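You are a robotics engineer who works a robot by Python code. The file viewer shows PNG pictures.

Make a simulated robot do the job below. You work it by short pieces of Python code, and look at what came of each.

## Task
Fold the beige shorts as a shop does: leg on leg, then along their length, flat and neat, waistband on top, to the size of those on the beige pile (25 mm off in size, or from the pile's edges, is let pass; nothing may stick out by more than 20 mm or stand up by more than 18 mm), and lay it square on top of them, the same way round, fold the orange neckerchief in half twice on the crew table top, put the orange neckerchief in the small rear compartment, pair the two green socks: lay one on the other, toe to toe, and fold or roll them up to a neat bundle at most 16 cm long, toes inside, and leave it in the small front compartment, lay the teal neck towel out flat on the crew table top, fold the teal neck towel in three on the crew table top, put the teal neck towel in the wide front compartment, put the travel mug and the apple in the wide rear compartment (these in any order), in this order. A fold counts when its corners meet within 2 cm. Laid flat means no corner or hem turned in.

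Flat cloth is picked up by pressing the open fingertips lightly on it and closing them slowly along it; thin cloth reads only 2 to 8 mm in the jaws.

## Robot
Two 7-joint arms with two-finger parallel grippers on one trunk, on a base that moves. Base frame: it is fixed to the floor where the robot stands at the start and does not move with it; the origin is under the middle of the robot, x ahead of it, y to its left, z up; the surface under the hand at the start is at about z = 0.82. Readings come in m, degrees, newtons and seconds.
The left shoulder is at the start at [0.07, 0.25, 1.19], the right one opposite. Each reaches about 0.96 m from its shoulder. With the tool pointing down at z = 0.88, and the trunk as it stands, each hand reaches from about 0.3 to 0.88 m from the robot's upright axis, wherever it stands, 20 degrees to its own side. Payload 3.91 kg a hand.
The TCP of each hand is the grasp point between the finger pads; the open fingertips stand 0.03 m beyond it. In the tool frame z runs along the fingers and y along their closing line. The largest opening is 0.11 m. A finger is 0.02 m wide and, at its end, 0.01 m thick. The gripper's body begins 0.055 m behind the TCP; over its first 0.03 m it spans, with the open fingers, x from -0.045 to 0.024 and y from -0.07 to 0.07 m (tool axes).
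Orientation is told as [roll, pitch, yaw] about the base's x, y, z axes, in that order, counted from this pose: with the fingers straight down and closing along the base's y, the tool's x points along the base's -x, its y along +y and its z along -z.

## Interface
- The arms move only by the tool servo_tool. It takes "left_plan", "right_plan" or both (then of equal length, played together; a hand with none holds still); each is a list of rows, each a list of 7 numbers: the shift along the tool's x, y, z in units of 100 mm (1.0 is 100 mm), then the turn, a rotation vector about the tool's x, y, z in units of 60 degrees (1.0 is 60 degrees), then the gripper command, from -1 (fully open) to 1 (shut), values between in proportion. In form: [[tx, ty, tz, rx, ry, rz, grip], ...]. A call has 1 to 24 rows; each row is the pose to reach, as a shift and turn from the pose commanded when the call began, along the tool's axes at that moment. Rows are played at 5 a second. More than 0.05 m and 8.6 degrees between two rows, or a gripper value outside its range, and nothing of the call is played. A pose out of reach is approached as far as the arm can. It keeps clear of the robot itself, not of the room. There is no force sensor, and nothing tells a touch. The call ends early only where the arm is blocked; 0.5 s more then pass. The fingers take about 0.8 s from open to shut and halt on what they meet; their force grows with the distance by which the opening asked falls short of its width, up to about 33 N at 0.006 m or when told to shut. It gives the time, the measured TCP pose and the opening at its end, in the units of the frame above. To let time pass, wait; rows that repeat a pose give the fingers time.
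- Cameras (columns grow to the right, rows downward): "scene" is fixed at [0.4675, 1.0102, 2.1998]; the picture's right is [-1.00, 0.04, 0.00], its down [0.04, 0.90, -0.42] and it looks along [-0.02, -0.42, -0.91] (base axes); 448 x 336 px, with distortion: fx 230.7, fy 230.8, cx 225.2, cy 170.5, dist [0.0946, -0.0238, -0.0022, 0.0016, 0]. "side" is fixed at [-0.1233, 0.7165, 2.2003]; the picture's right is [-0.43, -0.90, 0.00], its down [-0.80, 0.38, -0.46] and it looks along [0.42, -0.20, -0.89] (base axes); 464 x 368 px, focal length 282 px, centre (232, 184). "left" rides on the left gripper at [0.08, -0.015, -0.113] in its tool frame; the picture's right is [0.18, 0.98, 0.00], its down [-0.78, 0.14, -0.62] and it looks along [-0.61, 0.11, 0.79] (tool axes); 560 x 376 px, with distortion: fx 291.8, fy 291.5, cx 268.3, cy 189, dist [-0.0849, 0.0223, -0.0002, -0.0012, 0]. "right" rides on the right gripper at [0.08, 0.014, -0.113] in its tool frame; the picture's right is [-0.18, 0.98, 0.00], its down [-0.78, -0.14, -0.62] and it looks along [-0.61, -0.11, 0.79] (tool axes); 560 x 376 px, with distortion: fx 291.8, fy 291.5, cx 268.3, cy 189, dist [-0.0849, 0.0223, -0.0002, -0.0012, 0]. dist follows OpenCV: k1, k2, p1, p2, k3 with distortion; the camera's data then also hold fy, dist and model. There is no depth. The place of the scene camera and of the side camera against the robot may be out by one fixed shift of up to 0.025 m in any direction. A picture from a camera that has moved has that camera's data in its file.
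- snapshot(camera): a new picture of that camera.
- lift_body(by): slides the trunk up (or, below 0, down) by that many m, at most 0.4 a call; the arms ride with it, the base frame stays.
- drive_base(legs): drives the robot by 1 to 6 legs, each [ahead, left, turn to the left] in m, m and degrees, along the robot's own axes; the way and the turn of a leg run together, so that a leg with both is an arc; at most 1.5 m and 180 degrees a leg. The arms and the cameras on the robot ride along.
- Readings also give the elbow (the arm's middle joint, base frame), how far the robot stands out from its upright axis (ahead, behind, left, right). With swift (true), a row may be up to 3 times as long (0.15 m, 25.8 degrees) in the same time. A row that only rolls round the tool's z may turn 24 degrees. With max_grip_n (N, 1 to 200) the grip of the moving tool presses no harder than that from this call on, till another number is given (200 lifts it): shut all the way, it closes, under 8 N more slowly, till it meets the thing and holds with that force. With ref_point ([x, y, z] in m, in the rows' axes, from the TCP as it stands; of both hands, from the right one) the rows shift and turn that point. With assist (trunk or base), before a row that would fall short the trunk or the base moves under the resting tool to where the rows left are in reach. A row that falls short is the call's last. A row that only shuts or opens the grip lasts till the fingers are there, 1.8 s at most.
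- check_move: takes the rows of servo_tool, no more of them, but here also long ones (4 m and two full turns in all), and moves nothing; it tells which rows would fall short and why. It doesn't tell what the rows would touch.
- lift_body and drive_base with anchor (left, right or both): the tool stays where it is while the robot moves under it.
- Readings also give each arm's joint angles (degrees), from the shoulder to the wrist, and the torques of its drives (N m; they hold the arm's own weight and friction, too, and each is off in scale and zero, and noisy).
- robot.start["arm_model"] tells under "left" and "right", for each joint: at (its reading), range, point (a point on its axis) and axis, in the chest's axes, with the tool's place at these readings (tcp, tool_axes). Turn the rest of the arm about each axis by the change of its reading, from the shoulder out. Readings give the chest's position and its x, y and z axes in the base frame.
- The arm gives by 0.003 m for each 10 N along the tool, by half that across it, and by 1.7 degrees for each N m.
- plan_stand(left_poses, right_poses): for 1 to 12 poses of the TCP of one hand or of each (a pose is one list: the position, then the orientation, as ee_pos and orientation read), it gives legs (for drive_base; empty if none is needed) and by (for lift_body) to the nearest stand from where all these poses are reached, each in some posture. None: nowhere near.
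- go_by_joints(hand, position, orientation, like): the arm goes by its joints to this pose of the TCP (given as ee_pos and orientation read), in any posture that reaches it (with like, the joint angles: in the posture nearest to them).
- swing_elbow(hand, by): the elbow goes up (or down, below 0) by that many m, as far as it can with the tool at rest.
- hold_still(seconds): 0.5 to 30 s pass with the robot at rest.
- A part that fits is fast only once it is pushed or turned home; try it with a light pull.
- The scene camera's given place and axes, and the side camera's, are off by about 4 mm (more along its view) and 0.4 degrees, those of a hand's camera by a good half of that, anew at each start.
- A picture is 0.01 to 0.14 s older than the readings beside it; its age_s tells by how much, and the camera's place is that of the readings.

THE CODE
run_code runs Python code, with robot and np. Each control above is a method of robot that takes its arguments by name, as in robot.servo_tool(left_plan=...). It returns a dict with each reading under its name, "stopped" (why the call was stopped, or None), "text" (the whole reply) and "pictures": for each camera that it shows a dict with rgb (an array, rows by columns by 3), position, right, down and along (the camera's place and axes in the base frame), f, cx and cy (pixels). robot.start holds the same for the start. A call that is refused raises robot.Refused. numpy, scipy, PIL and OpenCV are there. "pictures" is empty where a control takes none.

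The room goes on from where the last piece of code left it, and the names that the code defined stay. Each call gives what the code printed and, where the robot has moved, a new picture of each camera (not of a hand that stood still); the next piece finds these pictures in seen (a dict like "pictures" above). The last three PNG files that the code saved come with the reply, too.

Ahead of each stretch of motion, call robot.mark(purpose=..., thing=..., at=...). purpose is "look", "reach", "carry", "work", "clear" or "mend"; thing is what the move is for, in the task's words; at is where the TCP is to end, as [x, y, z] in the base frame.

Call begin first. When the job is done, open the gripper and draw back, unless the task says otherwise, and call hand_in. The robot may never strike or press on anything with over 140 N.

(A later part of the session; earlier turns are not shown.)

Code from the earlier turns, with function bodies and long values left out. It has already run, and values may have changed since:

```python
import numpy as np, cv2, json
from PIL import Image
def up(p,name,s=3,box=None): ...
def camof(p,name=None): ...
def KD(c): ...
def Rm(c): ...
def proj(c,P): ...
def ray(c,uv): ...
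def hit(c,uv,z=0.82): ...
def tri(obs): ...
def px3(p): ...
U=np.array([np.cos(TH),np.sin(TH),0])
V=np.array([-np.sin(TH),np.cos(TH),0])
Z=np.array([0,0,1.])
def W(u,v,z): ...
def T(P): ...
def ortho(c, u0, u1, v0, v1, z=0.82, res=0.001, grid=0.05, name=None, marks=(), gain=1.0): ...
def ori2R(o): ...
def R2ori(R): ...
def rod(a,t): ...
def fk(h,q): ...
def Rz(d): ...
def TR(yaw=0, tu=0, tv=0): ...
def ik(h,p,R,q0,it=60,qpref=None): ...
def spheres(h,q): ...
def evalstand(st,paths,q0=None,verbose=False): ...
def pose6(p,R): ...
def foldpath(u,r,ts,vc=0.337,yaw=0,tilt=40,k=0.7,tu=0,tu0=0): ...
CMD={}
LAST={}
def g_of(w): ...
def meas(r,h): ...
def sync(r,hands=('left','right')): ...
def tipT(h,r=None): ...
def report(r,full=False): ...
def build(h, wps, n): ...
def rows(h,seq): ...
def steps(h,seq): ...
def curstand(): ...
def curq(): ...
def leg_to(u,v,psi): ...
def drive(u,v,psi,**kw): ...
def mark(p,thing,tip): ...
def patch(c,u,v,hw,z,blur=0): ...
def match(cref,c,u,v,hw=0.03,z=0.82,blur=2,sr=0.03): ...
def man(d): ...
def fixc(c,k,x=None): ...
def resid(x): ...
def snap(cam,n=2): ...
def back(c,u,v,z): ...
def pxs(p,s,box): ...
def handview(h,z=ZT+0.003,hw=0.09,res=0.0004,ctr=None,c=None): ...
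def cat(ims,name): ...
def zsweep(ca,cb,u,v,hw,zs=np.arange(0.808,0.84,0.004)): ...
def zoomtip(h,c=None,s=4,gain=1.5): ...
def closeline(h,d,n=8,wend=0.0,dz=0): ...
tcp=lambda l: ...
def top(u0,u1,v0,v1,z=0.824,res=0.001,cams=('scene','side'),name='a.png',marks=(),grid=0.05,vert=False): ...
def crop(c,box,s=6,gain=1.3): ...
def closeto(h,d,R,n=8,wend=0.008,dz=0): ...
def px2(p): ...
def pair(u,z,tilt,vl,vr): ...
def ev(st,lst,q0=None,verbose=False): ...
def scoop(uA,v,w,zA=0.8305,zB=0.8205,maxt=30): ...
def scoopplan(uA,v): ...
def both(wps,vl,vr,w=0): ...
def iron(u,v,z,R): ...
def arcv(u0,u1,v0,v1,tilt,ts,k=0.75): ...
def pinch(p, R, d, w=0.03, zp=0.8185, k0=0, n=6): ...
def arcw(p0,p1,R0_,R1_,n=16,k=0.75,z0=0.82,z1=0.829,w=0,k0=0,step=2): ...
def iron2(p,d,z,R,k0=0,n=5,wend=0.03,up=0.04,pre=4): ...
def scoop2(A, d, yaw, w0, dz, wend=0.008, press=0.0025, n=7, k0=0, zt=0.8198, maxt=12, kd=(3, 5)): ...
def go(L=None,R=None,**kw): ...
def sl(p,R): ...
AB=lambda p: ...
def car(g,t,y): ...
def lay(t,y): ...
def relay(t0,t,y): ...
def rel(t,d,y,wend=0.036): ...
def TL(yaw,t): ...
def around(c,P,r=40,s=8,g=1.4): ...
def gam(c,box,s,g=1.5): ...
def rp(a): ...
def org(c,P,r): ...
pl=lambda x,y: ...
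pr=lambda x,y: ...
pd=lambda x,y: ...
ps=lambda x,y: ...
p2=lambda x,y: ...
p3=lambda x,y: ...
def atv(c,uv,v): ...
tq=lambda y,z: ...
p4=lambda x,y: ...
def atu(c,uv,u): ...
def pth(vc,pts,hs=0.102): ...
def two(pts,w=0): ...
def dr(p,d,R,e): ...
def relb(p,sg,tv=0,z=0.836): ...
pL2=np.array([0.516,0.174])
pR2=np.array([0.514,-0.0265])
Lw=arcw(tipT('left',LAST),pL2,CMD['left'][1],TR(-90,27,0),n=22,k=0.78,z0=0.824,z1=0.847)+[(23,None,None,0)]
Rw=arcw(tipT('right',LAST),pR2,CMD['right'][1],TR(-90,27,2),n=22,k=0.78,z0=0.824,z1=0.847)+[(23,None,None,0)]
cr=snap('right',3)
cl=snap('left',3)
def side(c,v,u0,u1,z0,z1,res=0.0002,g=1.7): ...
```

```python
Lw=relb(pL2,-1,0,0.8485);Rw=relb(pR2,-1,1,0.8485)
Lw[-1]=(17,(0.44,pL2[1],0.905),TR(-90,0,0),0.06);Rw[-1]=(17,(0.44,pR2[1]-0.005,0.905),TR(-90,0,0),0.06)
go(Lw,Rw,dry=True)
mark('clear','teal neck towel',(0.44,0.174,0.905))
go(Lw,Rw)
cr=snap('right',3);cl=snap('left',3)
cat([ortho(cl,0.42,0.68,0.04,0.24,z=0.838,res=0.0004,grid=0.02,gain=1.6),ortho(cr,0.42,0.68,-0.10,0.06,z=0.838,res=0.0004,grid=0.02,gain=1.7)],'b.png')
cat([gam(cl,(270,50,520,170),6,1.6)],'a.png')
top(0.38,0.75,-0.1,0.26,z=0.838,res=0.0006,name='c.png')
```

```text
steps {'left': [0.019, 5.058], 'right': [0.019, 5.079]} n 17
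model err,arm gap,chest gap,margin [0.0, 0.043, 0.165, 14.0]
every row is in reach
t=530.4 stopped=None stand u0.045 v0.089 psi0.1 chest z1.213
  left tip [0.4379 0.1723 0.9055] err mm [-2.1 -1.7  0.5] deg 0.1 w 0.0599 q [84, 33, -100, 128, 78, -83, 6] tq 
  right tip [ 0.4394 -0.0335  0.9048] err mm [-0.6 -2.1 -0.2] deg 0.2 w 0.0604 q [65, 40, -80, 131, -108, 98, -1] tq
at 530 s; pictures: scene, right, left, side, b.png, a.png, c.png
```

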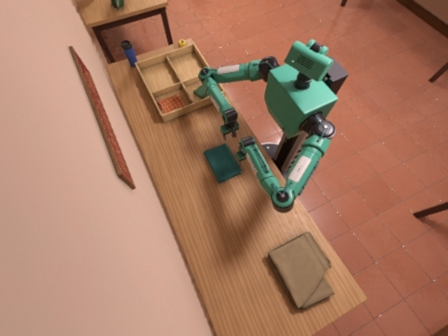

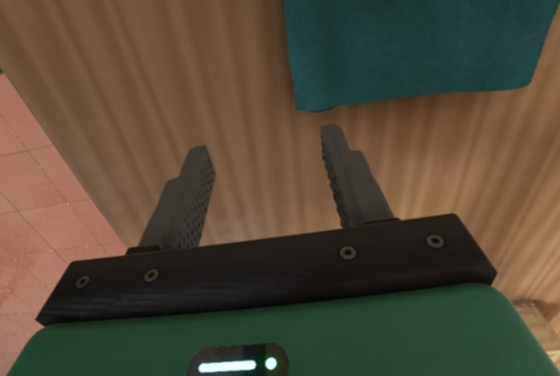

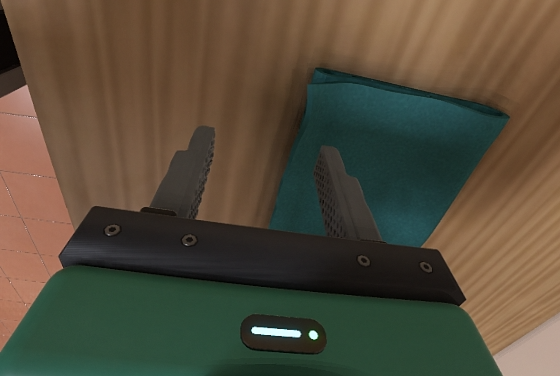

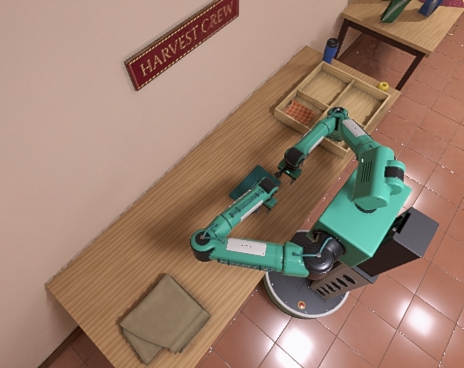

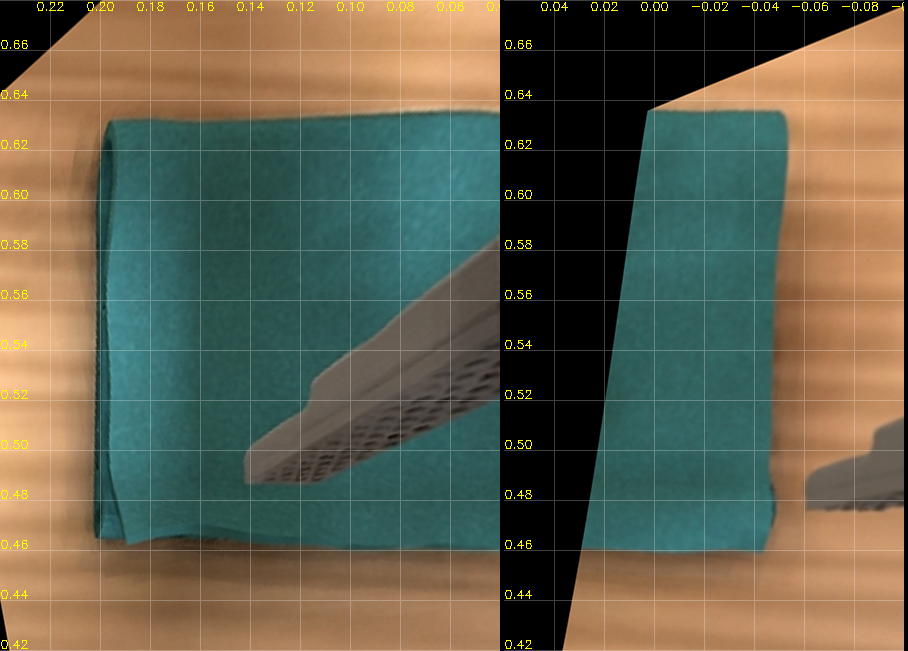

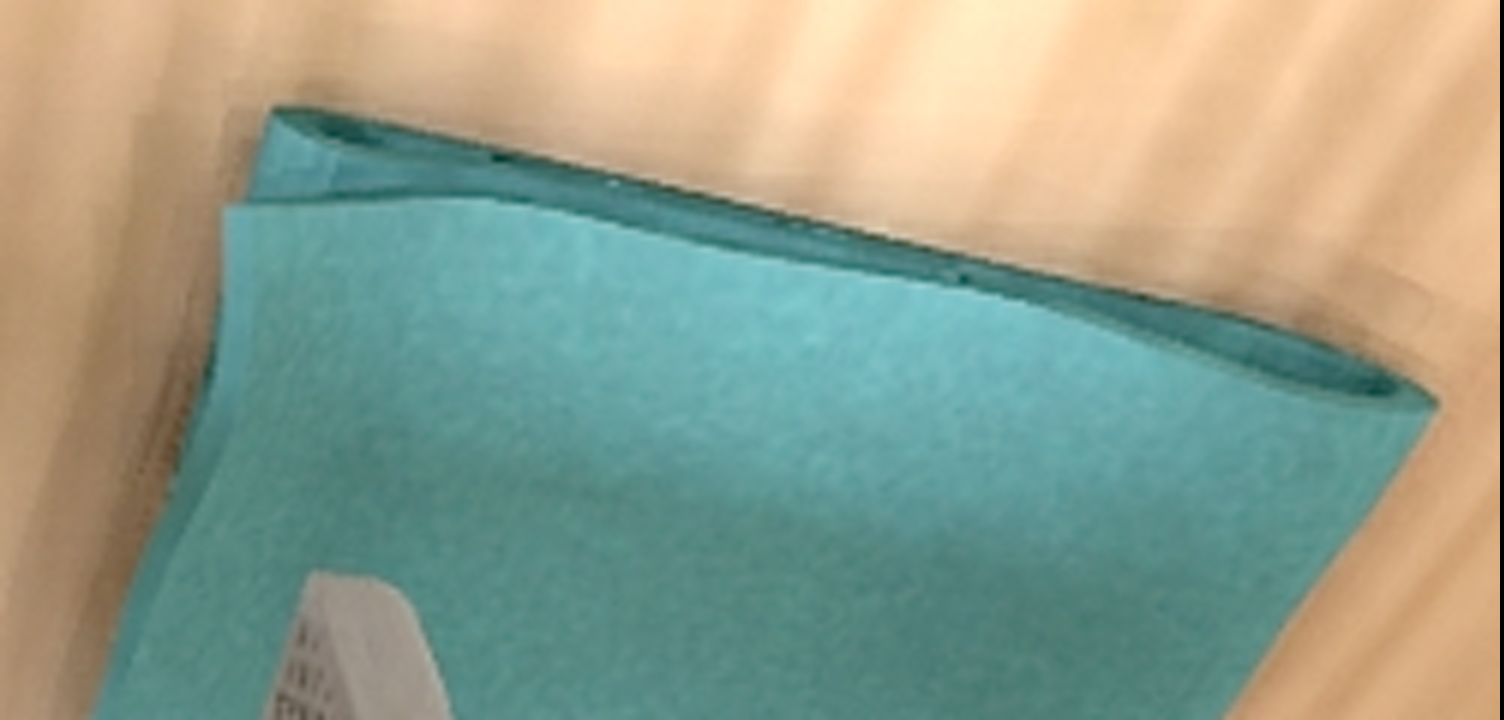

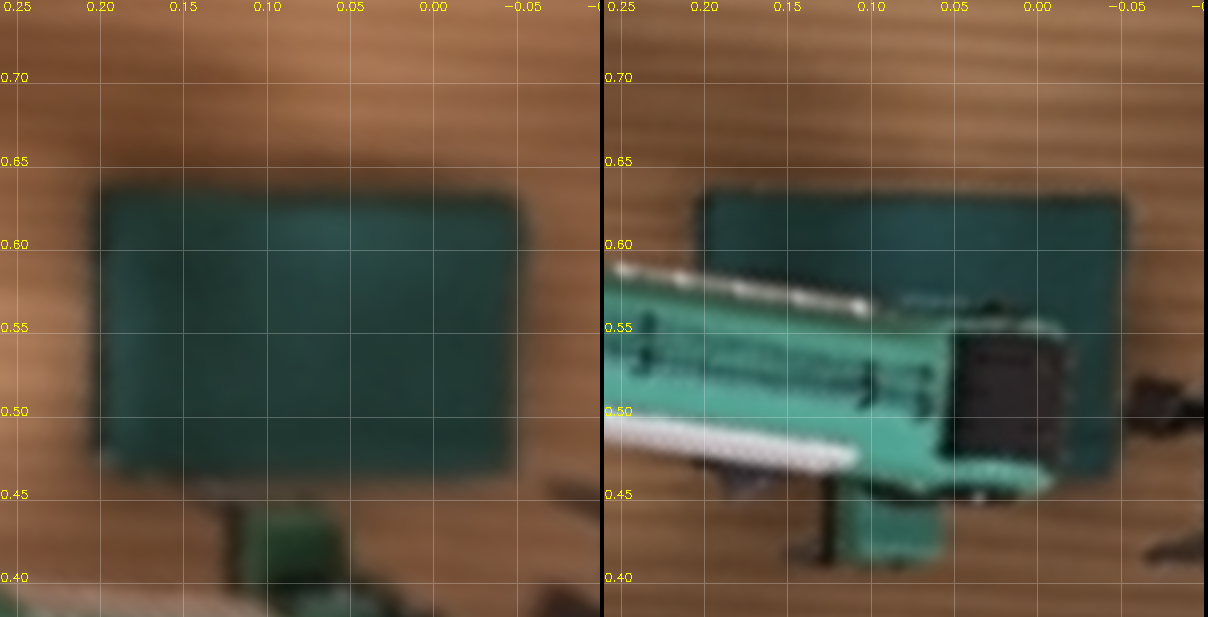

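```python
cl1,cr1=cl,cr
Lw=[(6,(0.492,0.171,0.884),TR(-90,6,0),0.065)];Rw=[(6,(0.490,-0.022,0.884),TR(-90,6,0),0.065)]
mark('reach','teal neck towel',(0.492,0.171,0.884))
go(Lw,Rw)
cr=snap('right',4);cl=snap('left',4)
print([T(c['position']) for c in(cl1,cl,cr1,cr)])
Image.fromarray(np.vstack([np.hstack([ortho(c,0.44,0.52,0.14,0.22,z=0.845,res=0.0002,grid=0.01,gain=1.8) for c in(cl1,cl)]),np.hstack([ortho(c,0.44,0.52,-0.07,0.01,z=0.845,res=0.0002,grid=0.01,gain=1.9) for c in(cr1,cr)])])).save('a.png')
```

```text
t=532.2 stopped=None stand u0.045 v0.089 psi0.1 chest z1.213
  left tip [0.4925 0.1707 0.8852] err mm [ 0.5 -0.4  1.2] deg 0.1 w 0.0649 q [83, 32, -101, 123, 71, -81, 3] tq 
  right tip [ 0.4885 -0.023   0.8846] err mm [-1.3 -1.   0.7] deg 0.4 w 0.0643 q [65, 38, -82, 125, -116, 95, -5] tq 
[array([0.4231, 0.2527, 1.0509]), array([0.4631, 0.2502, 1.0267]), array([0.4546, 0.0447, 1.0475]), array([0.4887, 0.0541, 1.0282])]
at 532 s; pictures: scene, right, left, side, a.png
```

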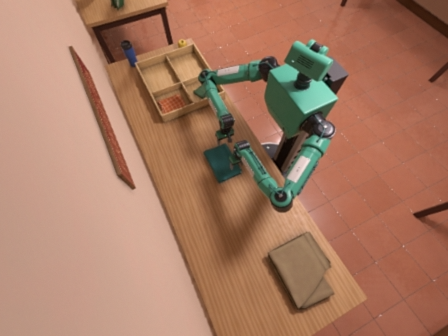

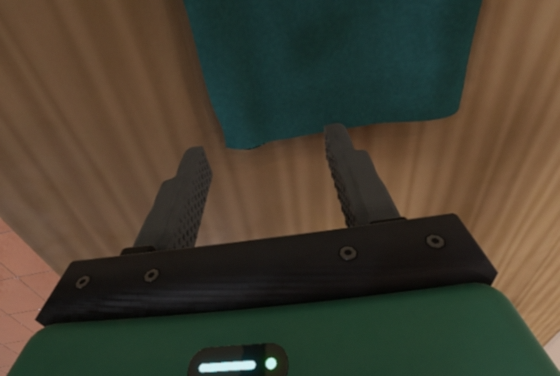

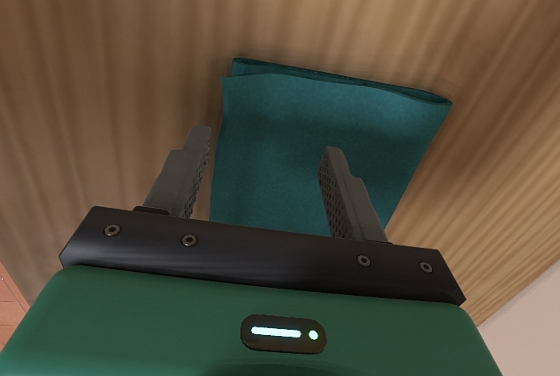

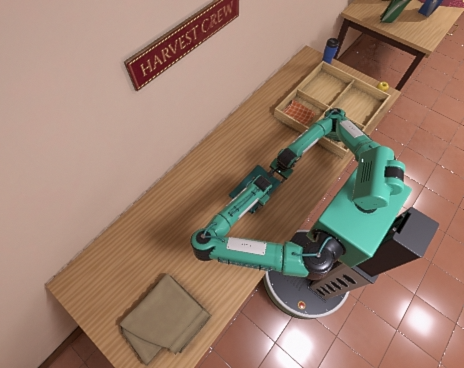

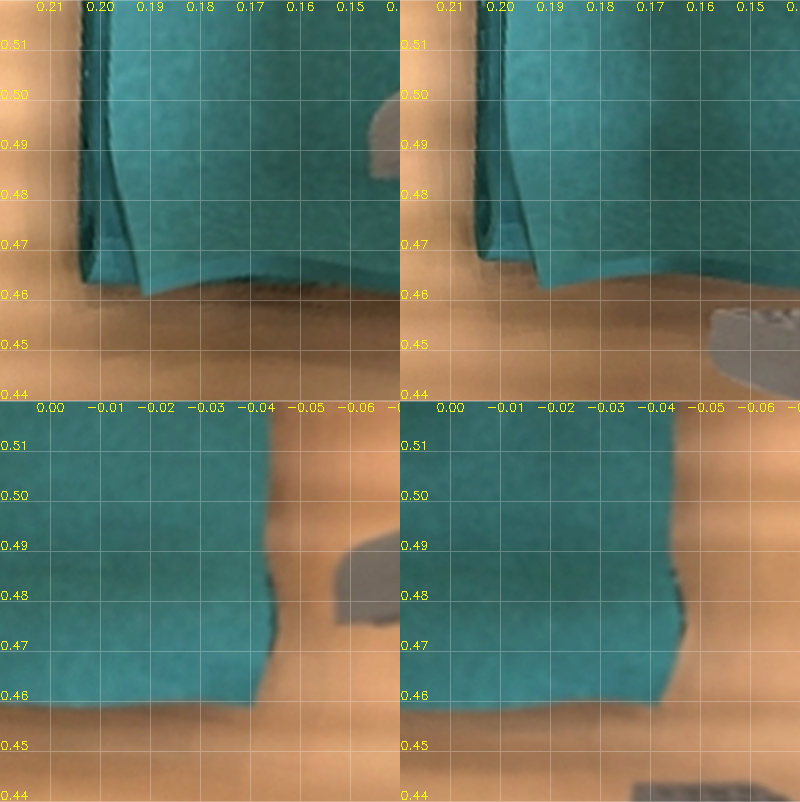

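```python
def pat(v): return [(3,(0.515,v,0.858),TR(-90),0.065),(7,(0.515,v,0.8285),TR(-90),0.065),(10,None,None,None),(14,(0.51,v,0.868),TR(-90,2,0),0.065),(17,(0.492,v,0.884),TR(-90,6,0),0.065)]
Lw=pat(0.182);Rw=pat(-0.033)
Lw[-1]=(17,(0.492,0.171,0.884),TR(-90,6,0),0.065);Rw[-1]=(17,(0.490,-0.022,0.884),TR(-90,6,0),0.065)
mark('work','teal neck towel',(0.515,0.182,0.8285))
go(Lw,Rw)
cl0,cr0=cl,cr
cr=snap('right',4);cl=snap('left',4)
Image.fromarray(np.vstack([np.hstack([ortho(c,0.44,0.52,0.14,0.22,z=0.835,res=0.0002,grid=0.01,gain=1.8) for c in(cl0,cl)]),np.hstack([ortho(c,0.44,0.52,-0.07,0.01,z=0.835,res=0.0002,grid=0.01,gain=1.9) for c in(cr0,cr)])])).save('a.png')
cat([gam(cl,(200,40,470,140),6,1.6)],'b.png')
```

```text
t=536.1 stopped=None stand u0.045 v0.089 psi0.1 chest z1.217
  left tip [0.4922 0.1703 0.8855] err mm [ 0.3 -0.7  1.5] deg 0.2 w 0.0649 q [84, 32, -102, 123, 71, -81, 3] tq 
  right tip [ 0.4905 -0.0217  0.8845] err mm [0.5 0.3 0.5] deg 0.1 w 0.0643 q [65, 38, -82, 125, -117, 95, -5] tq
at 536 s; pictures: scene, side, a.png, b.png
```

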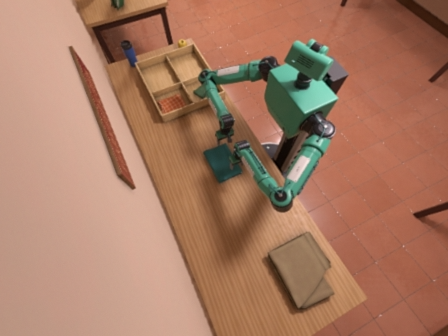

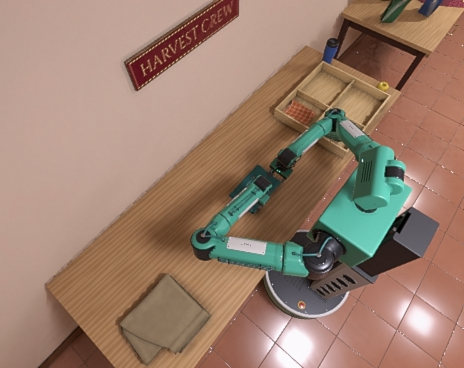

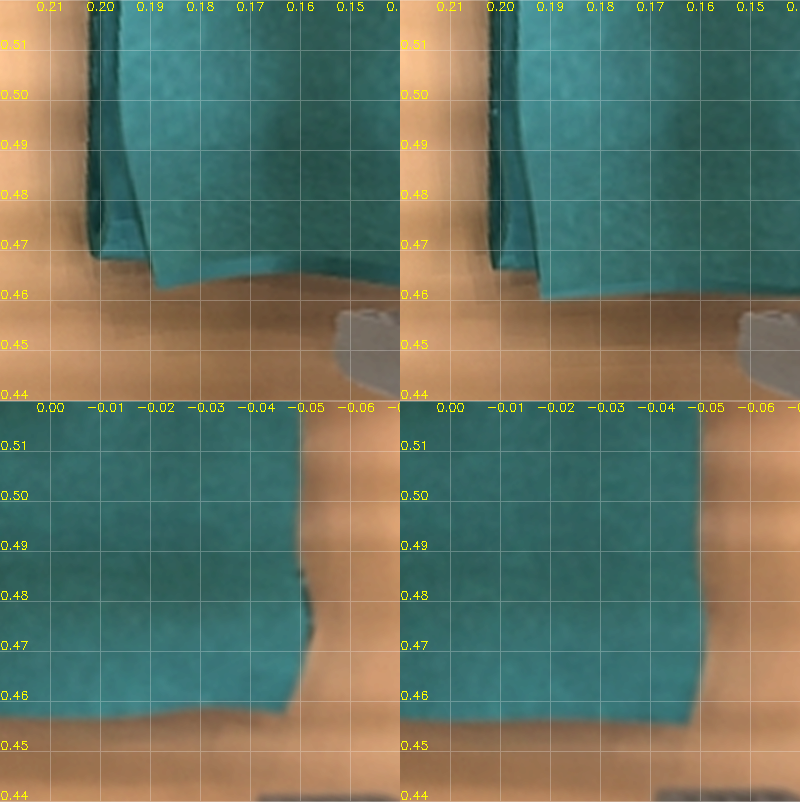

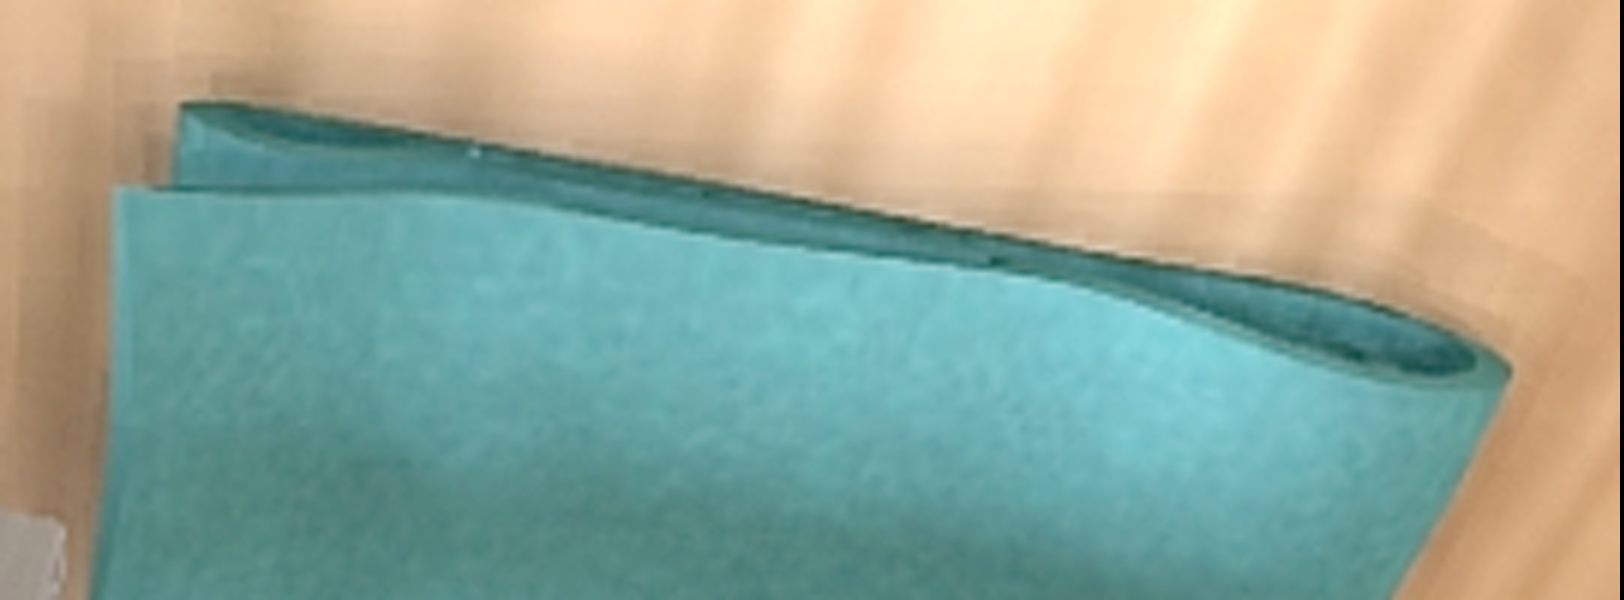

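```python
Lw=scoop2((0.513,0.168),(-1,0),-90,0.069,0.0105,wend=0.018,press=0.0028,n=10,kd=(6,8),maxt=14)
Rw=scoop2((0.510,-0.019),(-1,0),-90,0.069,0.0105,wend=0.018,press=0.0028,n=10,kd=(6,8),maxt=14)
go(Lw,Rw,dry=True)
mark('reach','teal neck towel',(0.504,0.168,0.825))
go(Lw,Rw)
cat([gam(snap('left',3),(170,20,400,220),4,1.5),gam(snap('right',3),(170,20,370,220),4,1.6)],'a.png')
```

```text
steps {'left': [0.011, 1.491], 'right': [0.011, 1.491]} n 20
model err,arm gap,chest gap,margin [0.0, 0.029, 0.192, 19.0]
every row is in reach
t=541.0 stopped=None stand u0.045 v0.089 psi0.1 chest z1.213
  left tip [0.504  0.1674 0.8268] err mm [-0.5 -0.5  1.5] deg 0.3 w 0.0121 q [79, 30, -107, 121, 54, -77, 8] tq 
  right tip [ 0.4999 -0.0197  0.8272] err mm [-1.5 -0.8  1.9] deg 0.4 w 0.0118 q [60, 37, -87, 124, -133, 89, -4] tq
at 541 s; pictures: scene, right, left, side, a.png
```

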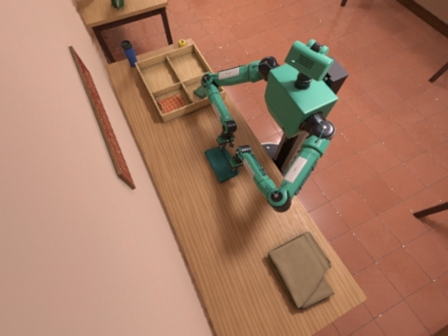

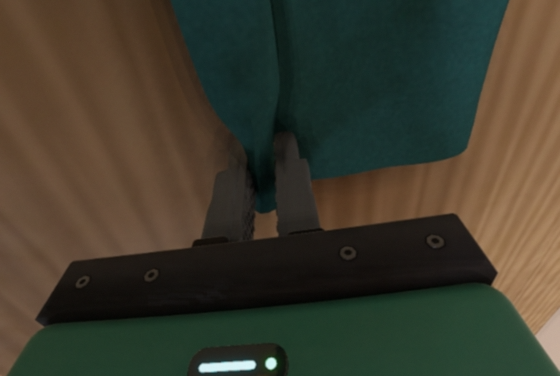

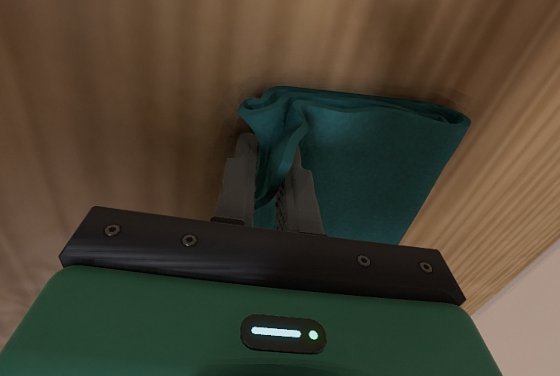

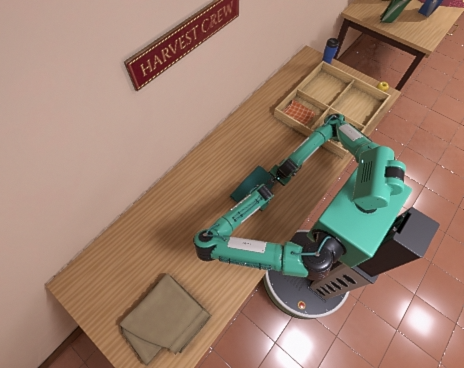

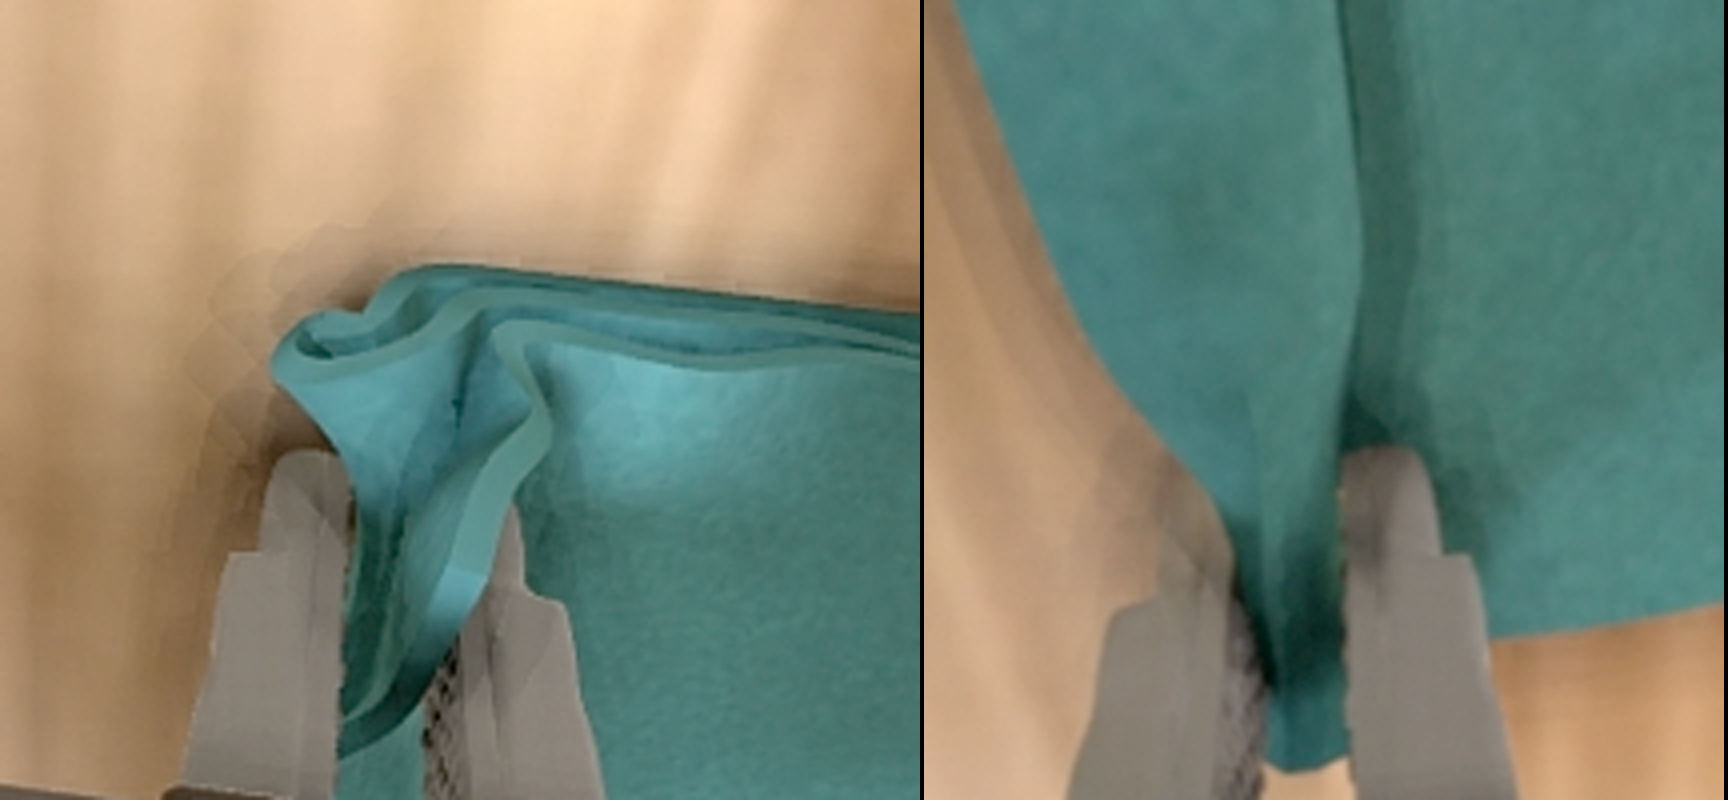

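```python
def two2(pts,vl,vr,w=0): return [(k,(u,vl,z),TR(-90,t,0),w) for k,u,z,t in pts],[(k,(u,vr,z),TR(-90,t,1.5),w) for k,u,z,t in pts]
Lw,Rw=two2([(4,0.515,0.875,16),(9,0.56,0.97,18),(14,0.575,1.06,20)],0.168,-0.019)
go(Lw,Rw,dry=True)
mark('carry','teal neck towel',(0.575,0.168,1.06))
go(Lw,Rw)
cs=snap('scene',5);cd=snap('side',5)
cat([crop(cs,(80,0,230,110),6,1.2),crop(cd,(290,0,464,120),5,1.2)],'a.png')
for q in[(353,17),(431,49)]: print([T(hit(cd,np.array([q]),z)).round(3) for z in(0.72,0.82)])
```

```text
steps {'left': [0.023, 0.592], 'right': [0.023, 0.74]} n 14
model err,arm gap,chest gap,margin [0.0, 0.03, 0.203, 14.0]
every row is in reach
t=544.2 stopped=None stand u0.045 v0.089 psi0.1 chest z1.213
  left tip [0.5754 0.1671 1.0613] err mm [ 0.5 -0.7  1.3] deg 0.3 w 0.0112 q [100, 32, -91, 119, 79, -88, -3] tq 
  right tip [ 0.5741 -0.0202  1.0613] err mm [-0.8 -1.3  1.3] deg 0.3 w 0.0115 q [82, 36, -71, 122, -109, 102, -9] tq 
[array([ 0.95 , -1.848,  0.72 ]), array([ 0.899, -1.677,  0.82 ])]
[array([ 0.264, -1.87 ,  0.72 ]), array([ 0.26 , -1.697,  0.82 ])]
at 546 s; pictures: scene, right, left, side, a.png
```

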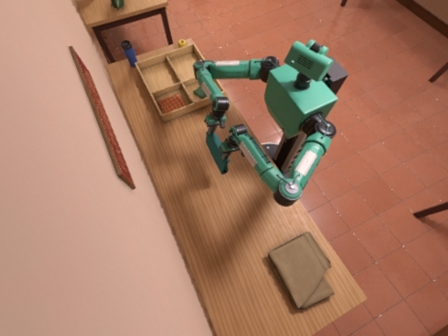

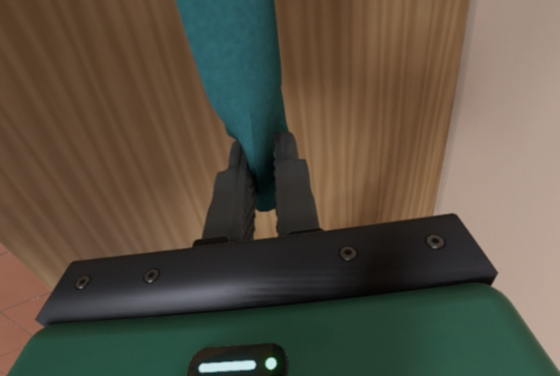

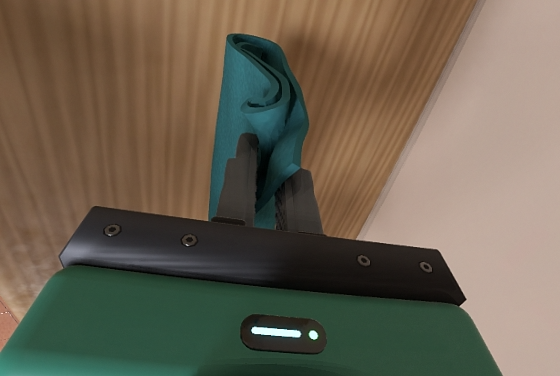

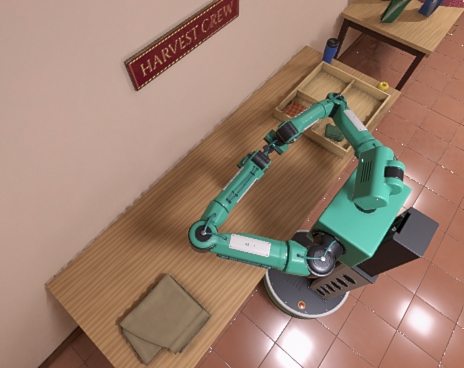

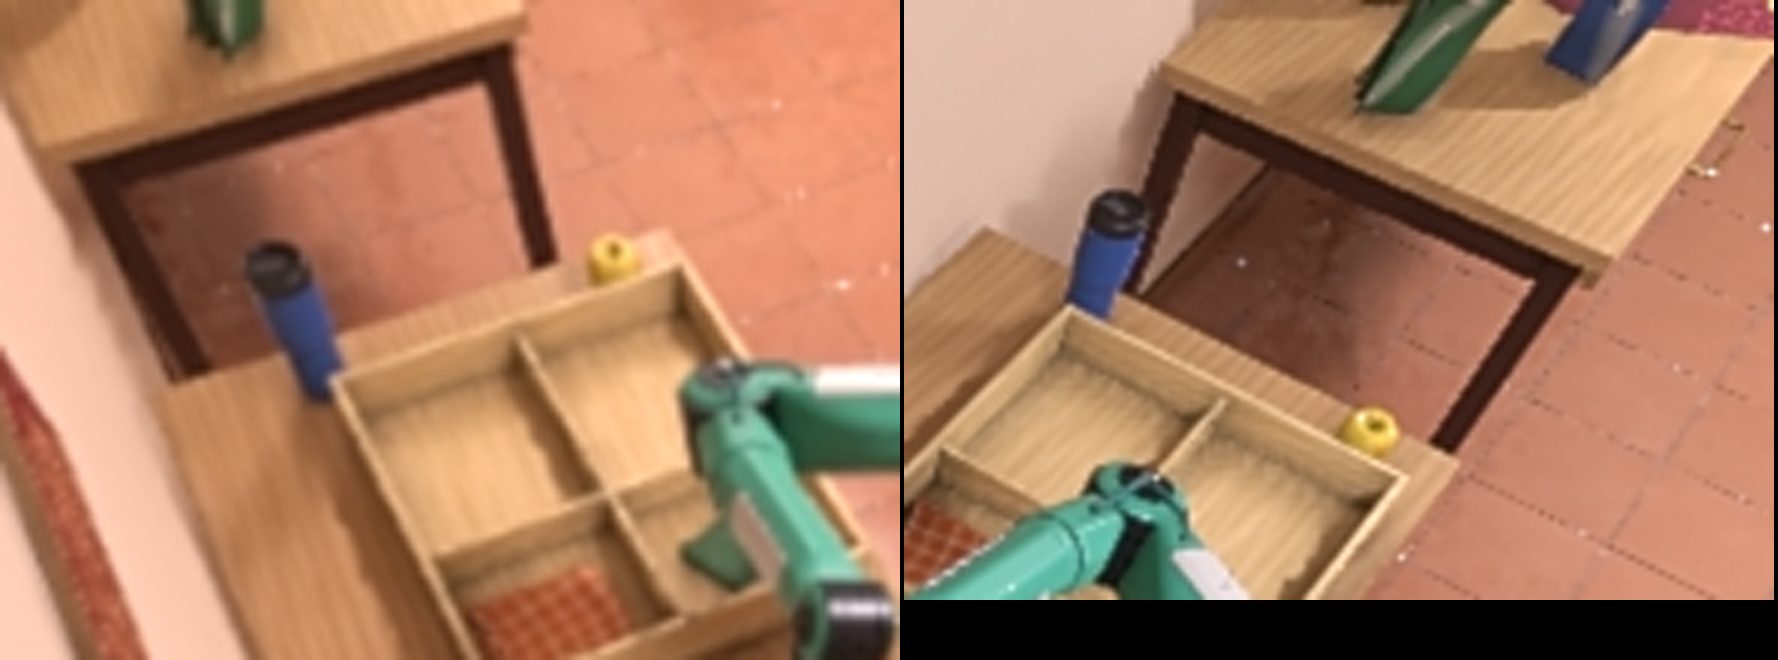

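```python
ps=lambda x,y:np.array([80+(x+0.5)/6-0.5,(y+0.5)/6-0.5]);pd=lambda x,y:np.array([290+(x-904+0.5)/5-0.5,(y+0.5)/5-0.5])
for nm,a,b in(('lid',(275,263),(1119,209)),('apple top',(615,249),(1375,425)),('apple c',(614,260),(1370,433)),('tray RR',(334,377),(1072,309)),('tray FR',(680,262),(1404,479))):
    P,e=tri([(cs,ps(*a)),(cd,pd(*b))]);print(nm,T(P).round(3),np.round(e,4))
pts=[(0.51,1.06,20),(0.50,0.99,28),(0.47,0.93,30),(0.42,0.87,22),(0.39,0.845,14),(0.36,0.85,0),(0.37,0.93,0)]
for u0 in(0.0,-0.03,-0.06): print(u0,evalstand((u0,-0.79,0,1.213),pth(-0.803,pts,0.0935),curq()))
print([k for k in LAST.keys()])
```

```text
lid [ 0.785 -1.055  0.993] [0.0011 0.0011]
apple top [ 0.356 -1.044  0.886] [0.0019 0.0019]
apple c [ 0.358 -1.055  0.864] [0.0016 0.0016]
tray RR [ 0.776 -0.979  0.888] [0.0007 0.0007]
tray FR [ 0.285 -0.985  0.883] [0.003 0.003]
0.0 (np.float64(0.0), np.float64(0.037), np.float64(0.144), np.float64(9.0))
-0.03 (np.float64(0.0), np.float64(0.037), np.float64(0.172), np.float64(13.0))
-0.06 (np.float64(0.0), np.float64(0.037), np.float64(0.198), np.float64(17.0))
['stopped', 'text', 'clock', 'left_ee_pos', 'left_orientation', 'left_gripper_width', 'left_joint angles', 'left_joint torques', 'left_elbow', 'right_ee_pos', 'right_orientation', 'right_gripper_width', 'right_joint angles', 'right_joint torques', 'right_elbow', "left joints allow a turn about the tool's z of", "right joints allow a turn about the tool's z of", 'trunk travel left (down, up)', 'robot x, y, heading', 'stands out', 'chest position', 'chest axes', 'pictures']
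at 546 s; pictures: none, as the robot has not moved
```

```python
mark('carry','teal neck towel',(0.50,-0.71,1.06))
drive(-0.03,-0.785,0)
CMD['left'][2]=0;CMD['right'][2]=0
cr=snap('right',3);cl=snap('left',3)
cat([ortho(cl,0.26,0.80,-1.02,-0.60,z=0.89,res=0.0007,grid=0.02,gain=1.2),ortho(cr,0.26,0.80,-1.12,-0.80,z=0.89,res=0.0007,grid=0.02,gain=1.2)],'b.png')
```

```text
t=551.2 stopped=None stand u-0.024 v-0.791 psi1.0 chest z1.213
  left tip [ 0.5056 -0.7064  1.0599] err mm [0. 0. 0.] deg 0.0 w 0.0112 q [100, 32, -91, 120, 79, -88, -3] tq 
  right tip [ 0.5088 -0.8927  1.061 ] err mm [0. 0. 0.] deg 0.0 w 0.0115 q [82, 36, -71, 122, -109, 102, -9] tq
at 553 s; pictures: scene, right, left, side, b.png
```

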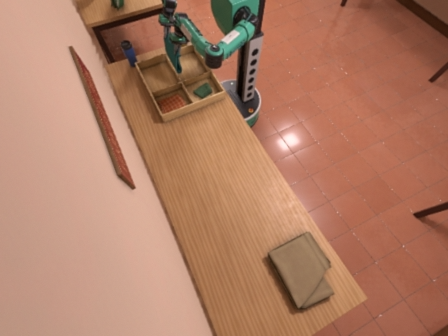

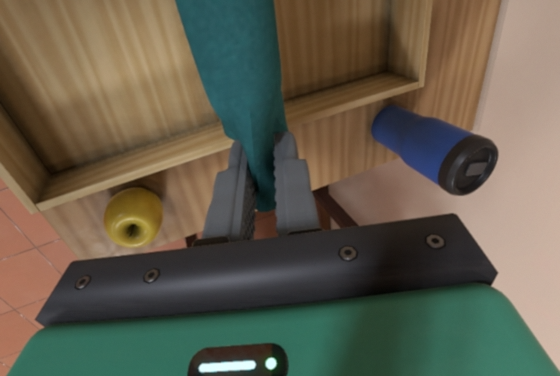

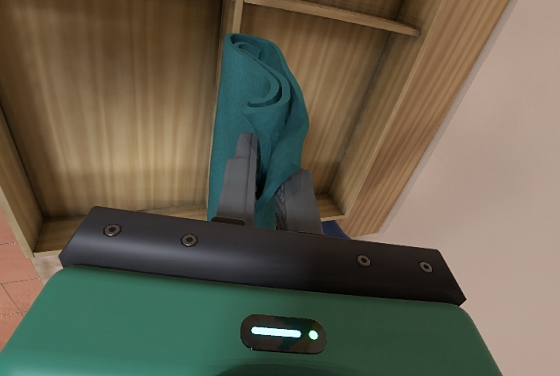

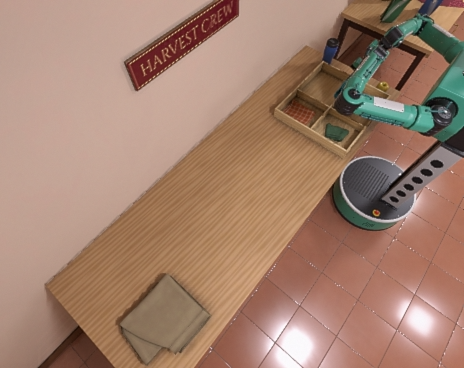

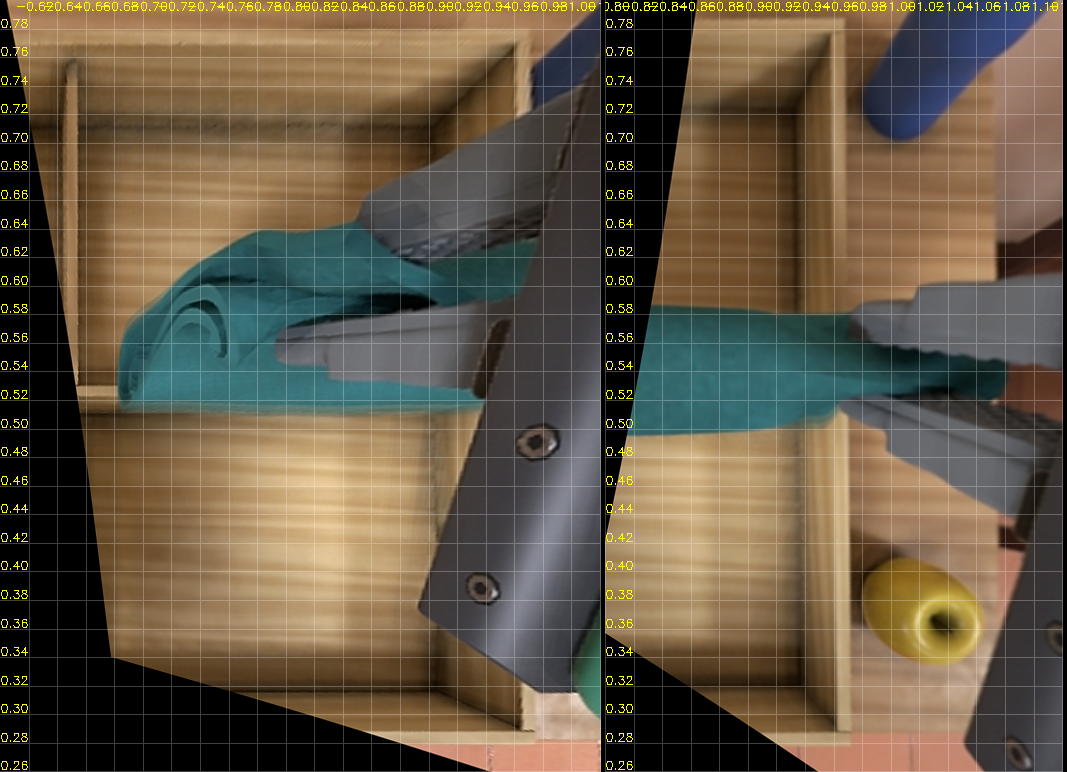

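```python
vl,vr=-0.7135,-0.9005
Lw,Rw=two2([(4,0.485,1.01,26),(8,0.472,0.96,31),(12,0.445,0.915,30),(16,0.41,0.872,23),(20,0.386,0.846,14),(21,0.386,0.846,14)],vl,vr)
go(Lw,Rw,dry=True)
mark('carry','teal neck towel',(0.386,vl,0.846))
go(Lw,Rw)
cr=snap('right',3);cl=snap('left',3)
cat([gam(cl,(170,0,520,230),3,1.5),gam(cr,(170,0,520,230),3,1.6)],'a.png')
```

```text
steps {'left': [0.017, 2.971], 'right': [0.018, 2.971]} n 21
model err,arm gap,chest gap,margin [0.0, 0.033, 0.154, 9.0]
every row is in reach
t=557.2 stopped=None stand u-0.024 v-0.791 psi1.0 chest z1.215
  left tip [ 0.3881 -0.7121  0.848 ] err mm [2.  1.3 2. ] deg 0.4 w 0.0107 q [79, 29, -108, 129, 54, -82, 15] tq 
  right tip [ 0.386  -0.8987  0.8459] err mm [-0.   1.6 -0.1] deg 0.5 w 0.0114 q [60, 40, -88, 133, -134, 91, 2] tq
at 557 s; pictures: scene, right, left, side
```

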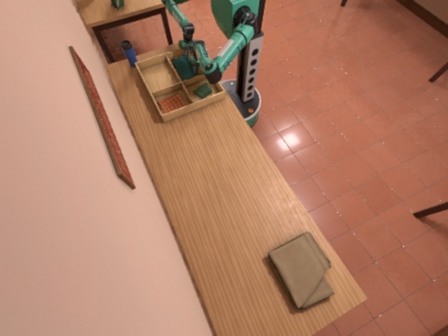

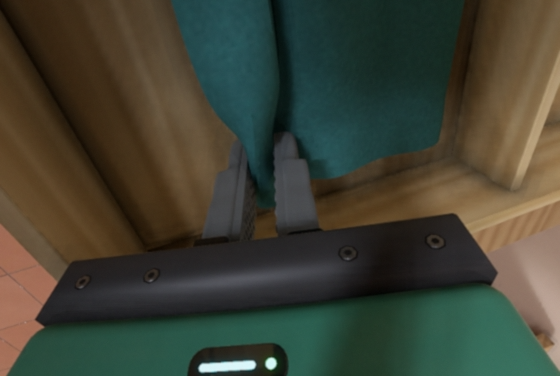

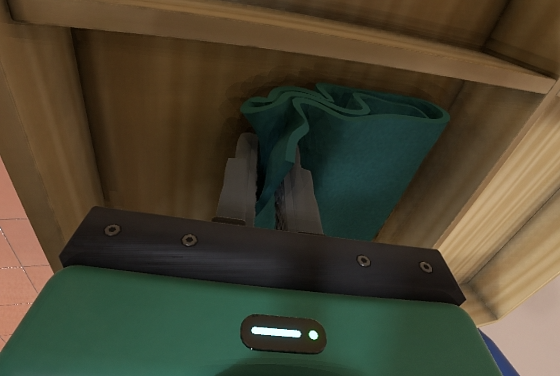

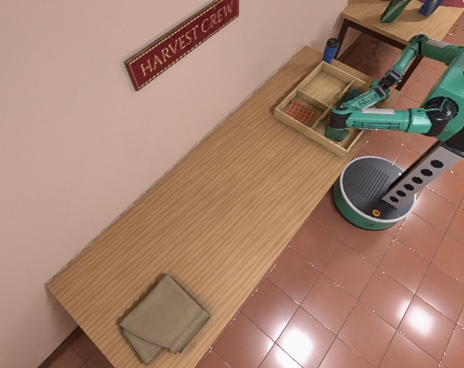

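```python
cat([gam(cl,(220,60,470,200),6,1.7)],'a.png')
cat([side(cl,-0.682,0.33,0.55,0.81,0.90,res=0.0002),],'b.png')
```

```text
at 557 s; pictures: a.png, b.png
```

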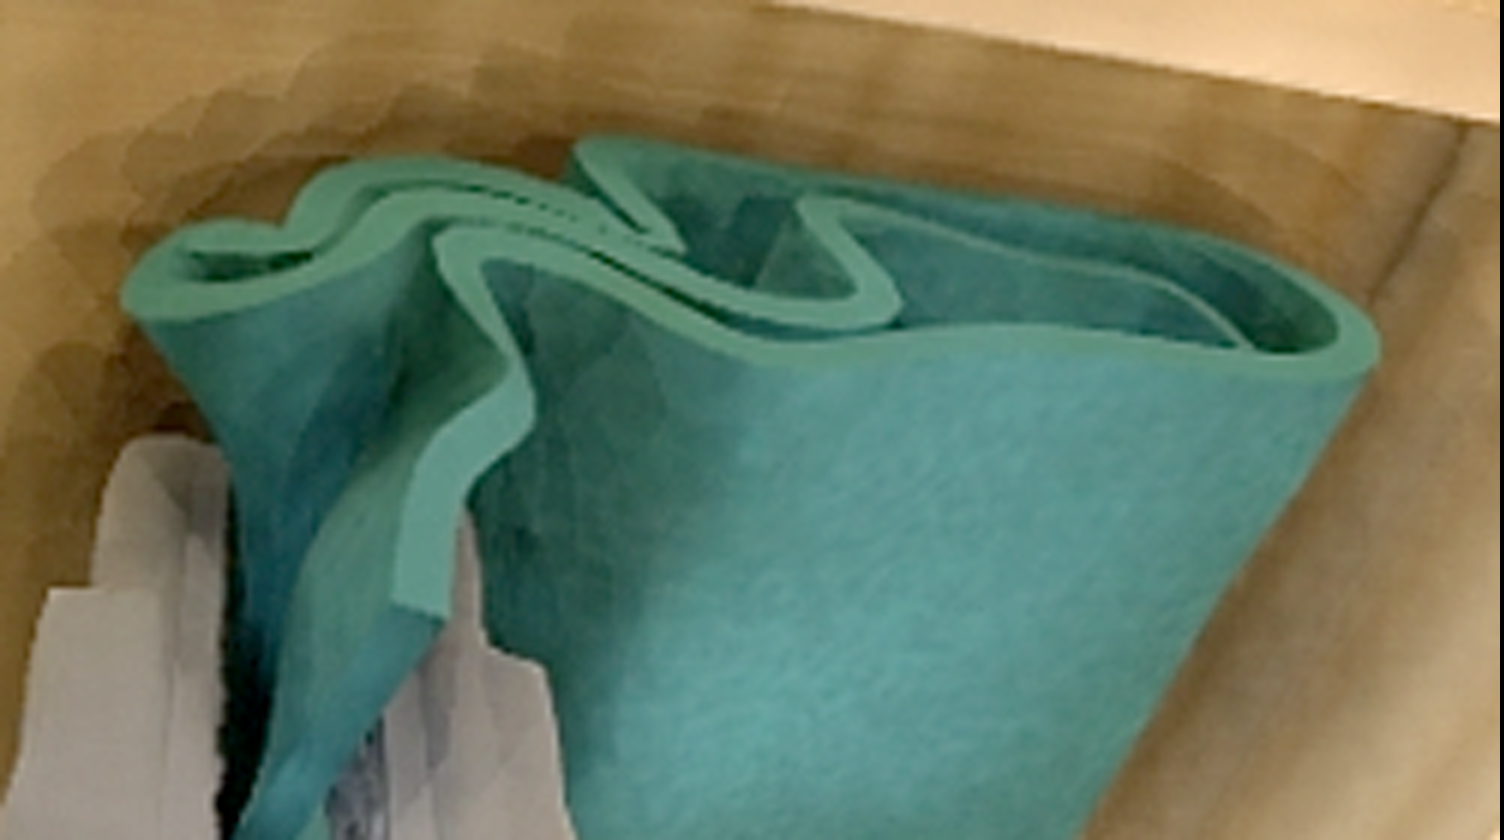

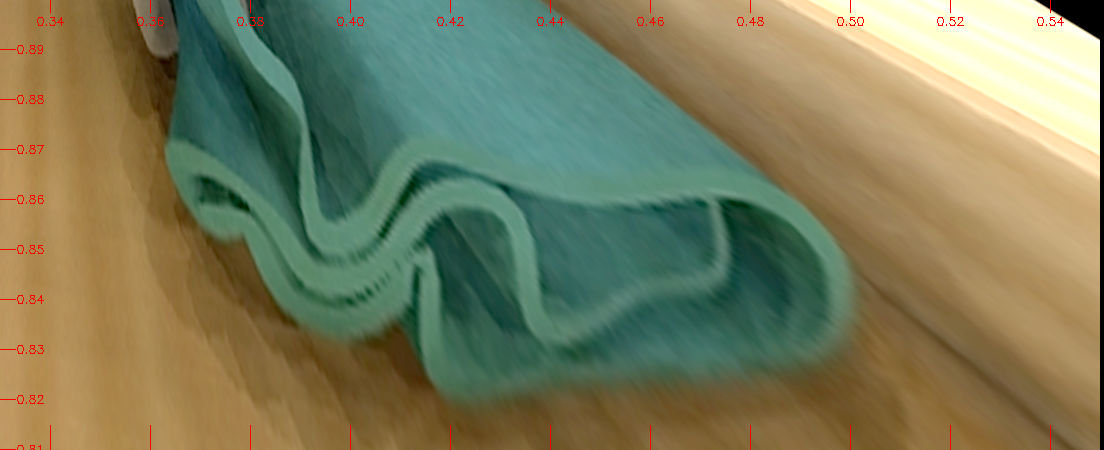

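```python
Lw,Rw=two2([(4,0.40,0.90,20),(8,0.455,0.962,24),(11,0.495,0.978,26),(13,0.497,0.972,28),(16,0.462,0.955,31),(19,0.424,0.926,30),(22,0.398,0.888,24),(26,0.384,0.847,14),(27,0.384,0.847,14)],vl,vr)
go(Lw,Rw,dry=True)
mark('mend','teal neck towel',(0.384,vl,0.847))
go(Lw,Rw)
cr=snap('right',3);cl=snap('left',3)
cat([gam(cl,(220,50,490,200),5,1.7)],'a.png')
cat([side(cl,-0.684,0.33,0.55,0.81,0.90,res=0.0002),],'b.png')
```

```text
steps {'left': [0.023, 3.299], 'right': [0.023, 3.299]} n 27
model err,arm gap,chest gap,margin [0.0, 0.033, 0.137, 6.0]
every row is in reach
t=563.5 stopped=None stand u-0.024 v-0.791 psi1.0 chest z1.212
  left tip [ 0.3846 -0.7137  0.849 ] err mm [ 0.6 -0.3  2. ] deg 0.1 w 0.0106 q [80, 29, -108, 129, 54, -82, 15] tq 
  right tip [ 0.3839 -0.8989  0.8477] err mm [-0.1  1.6  0.7] deg 0.2 w 0.0114 q [60, 40, -89, 133, -133, 92, 3] tq
at 564 s; pictures: scene, side, a.png, b.png
```

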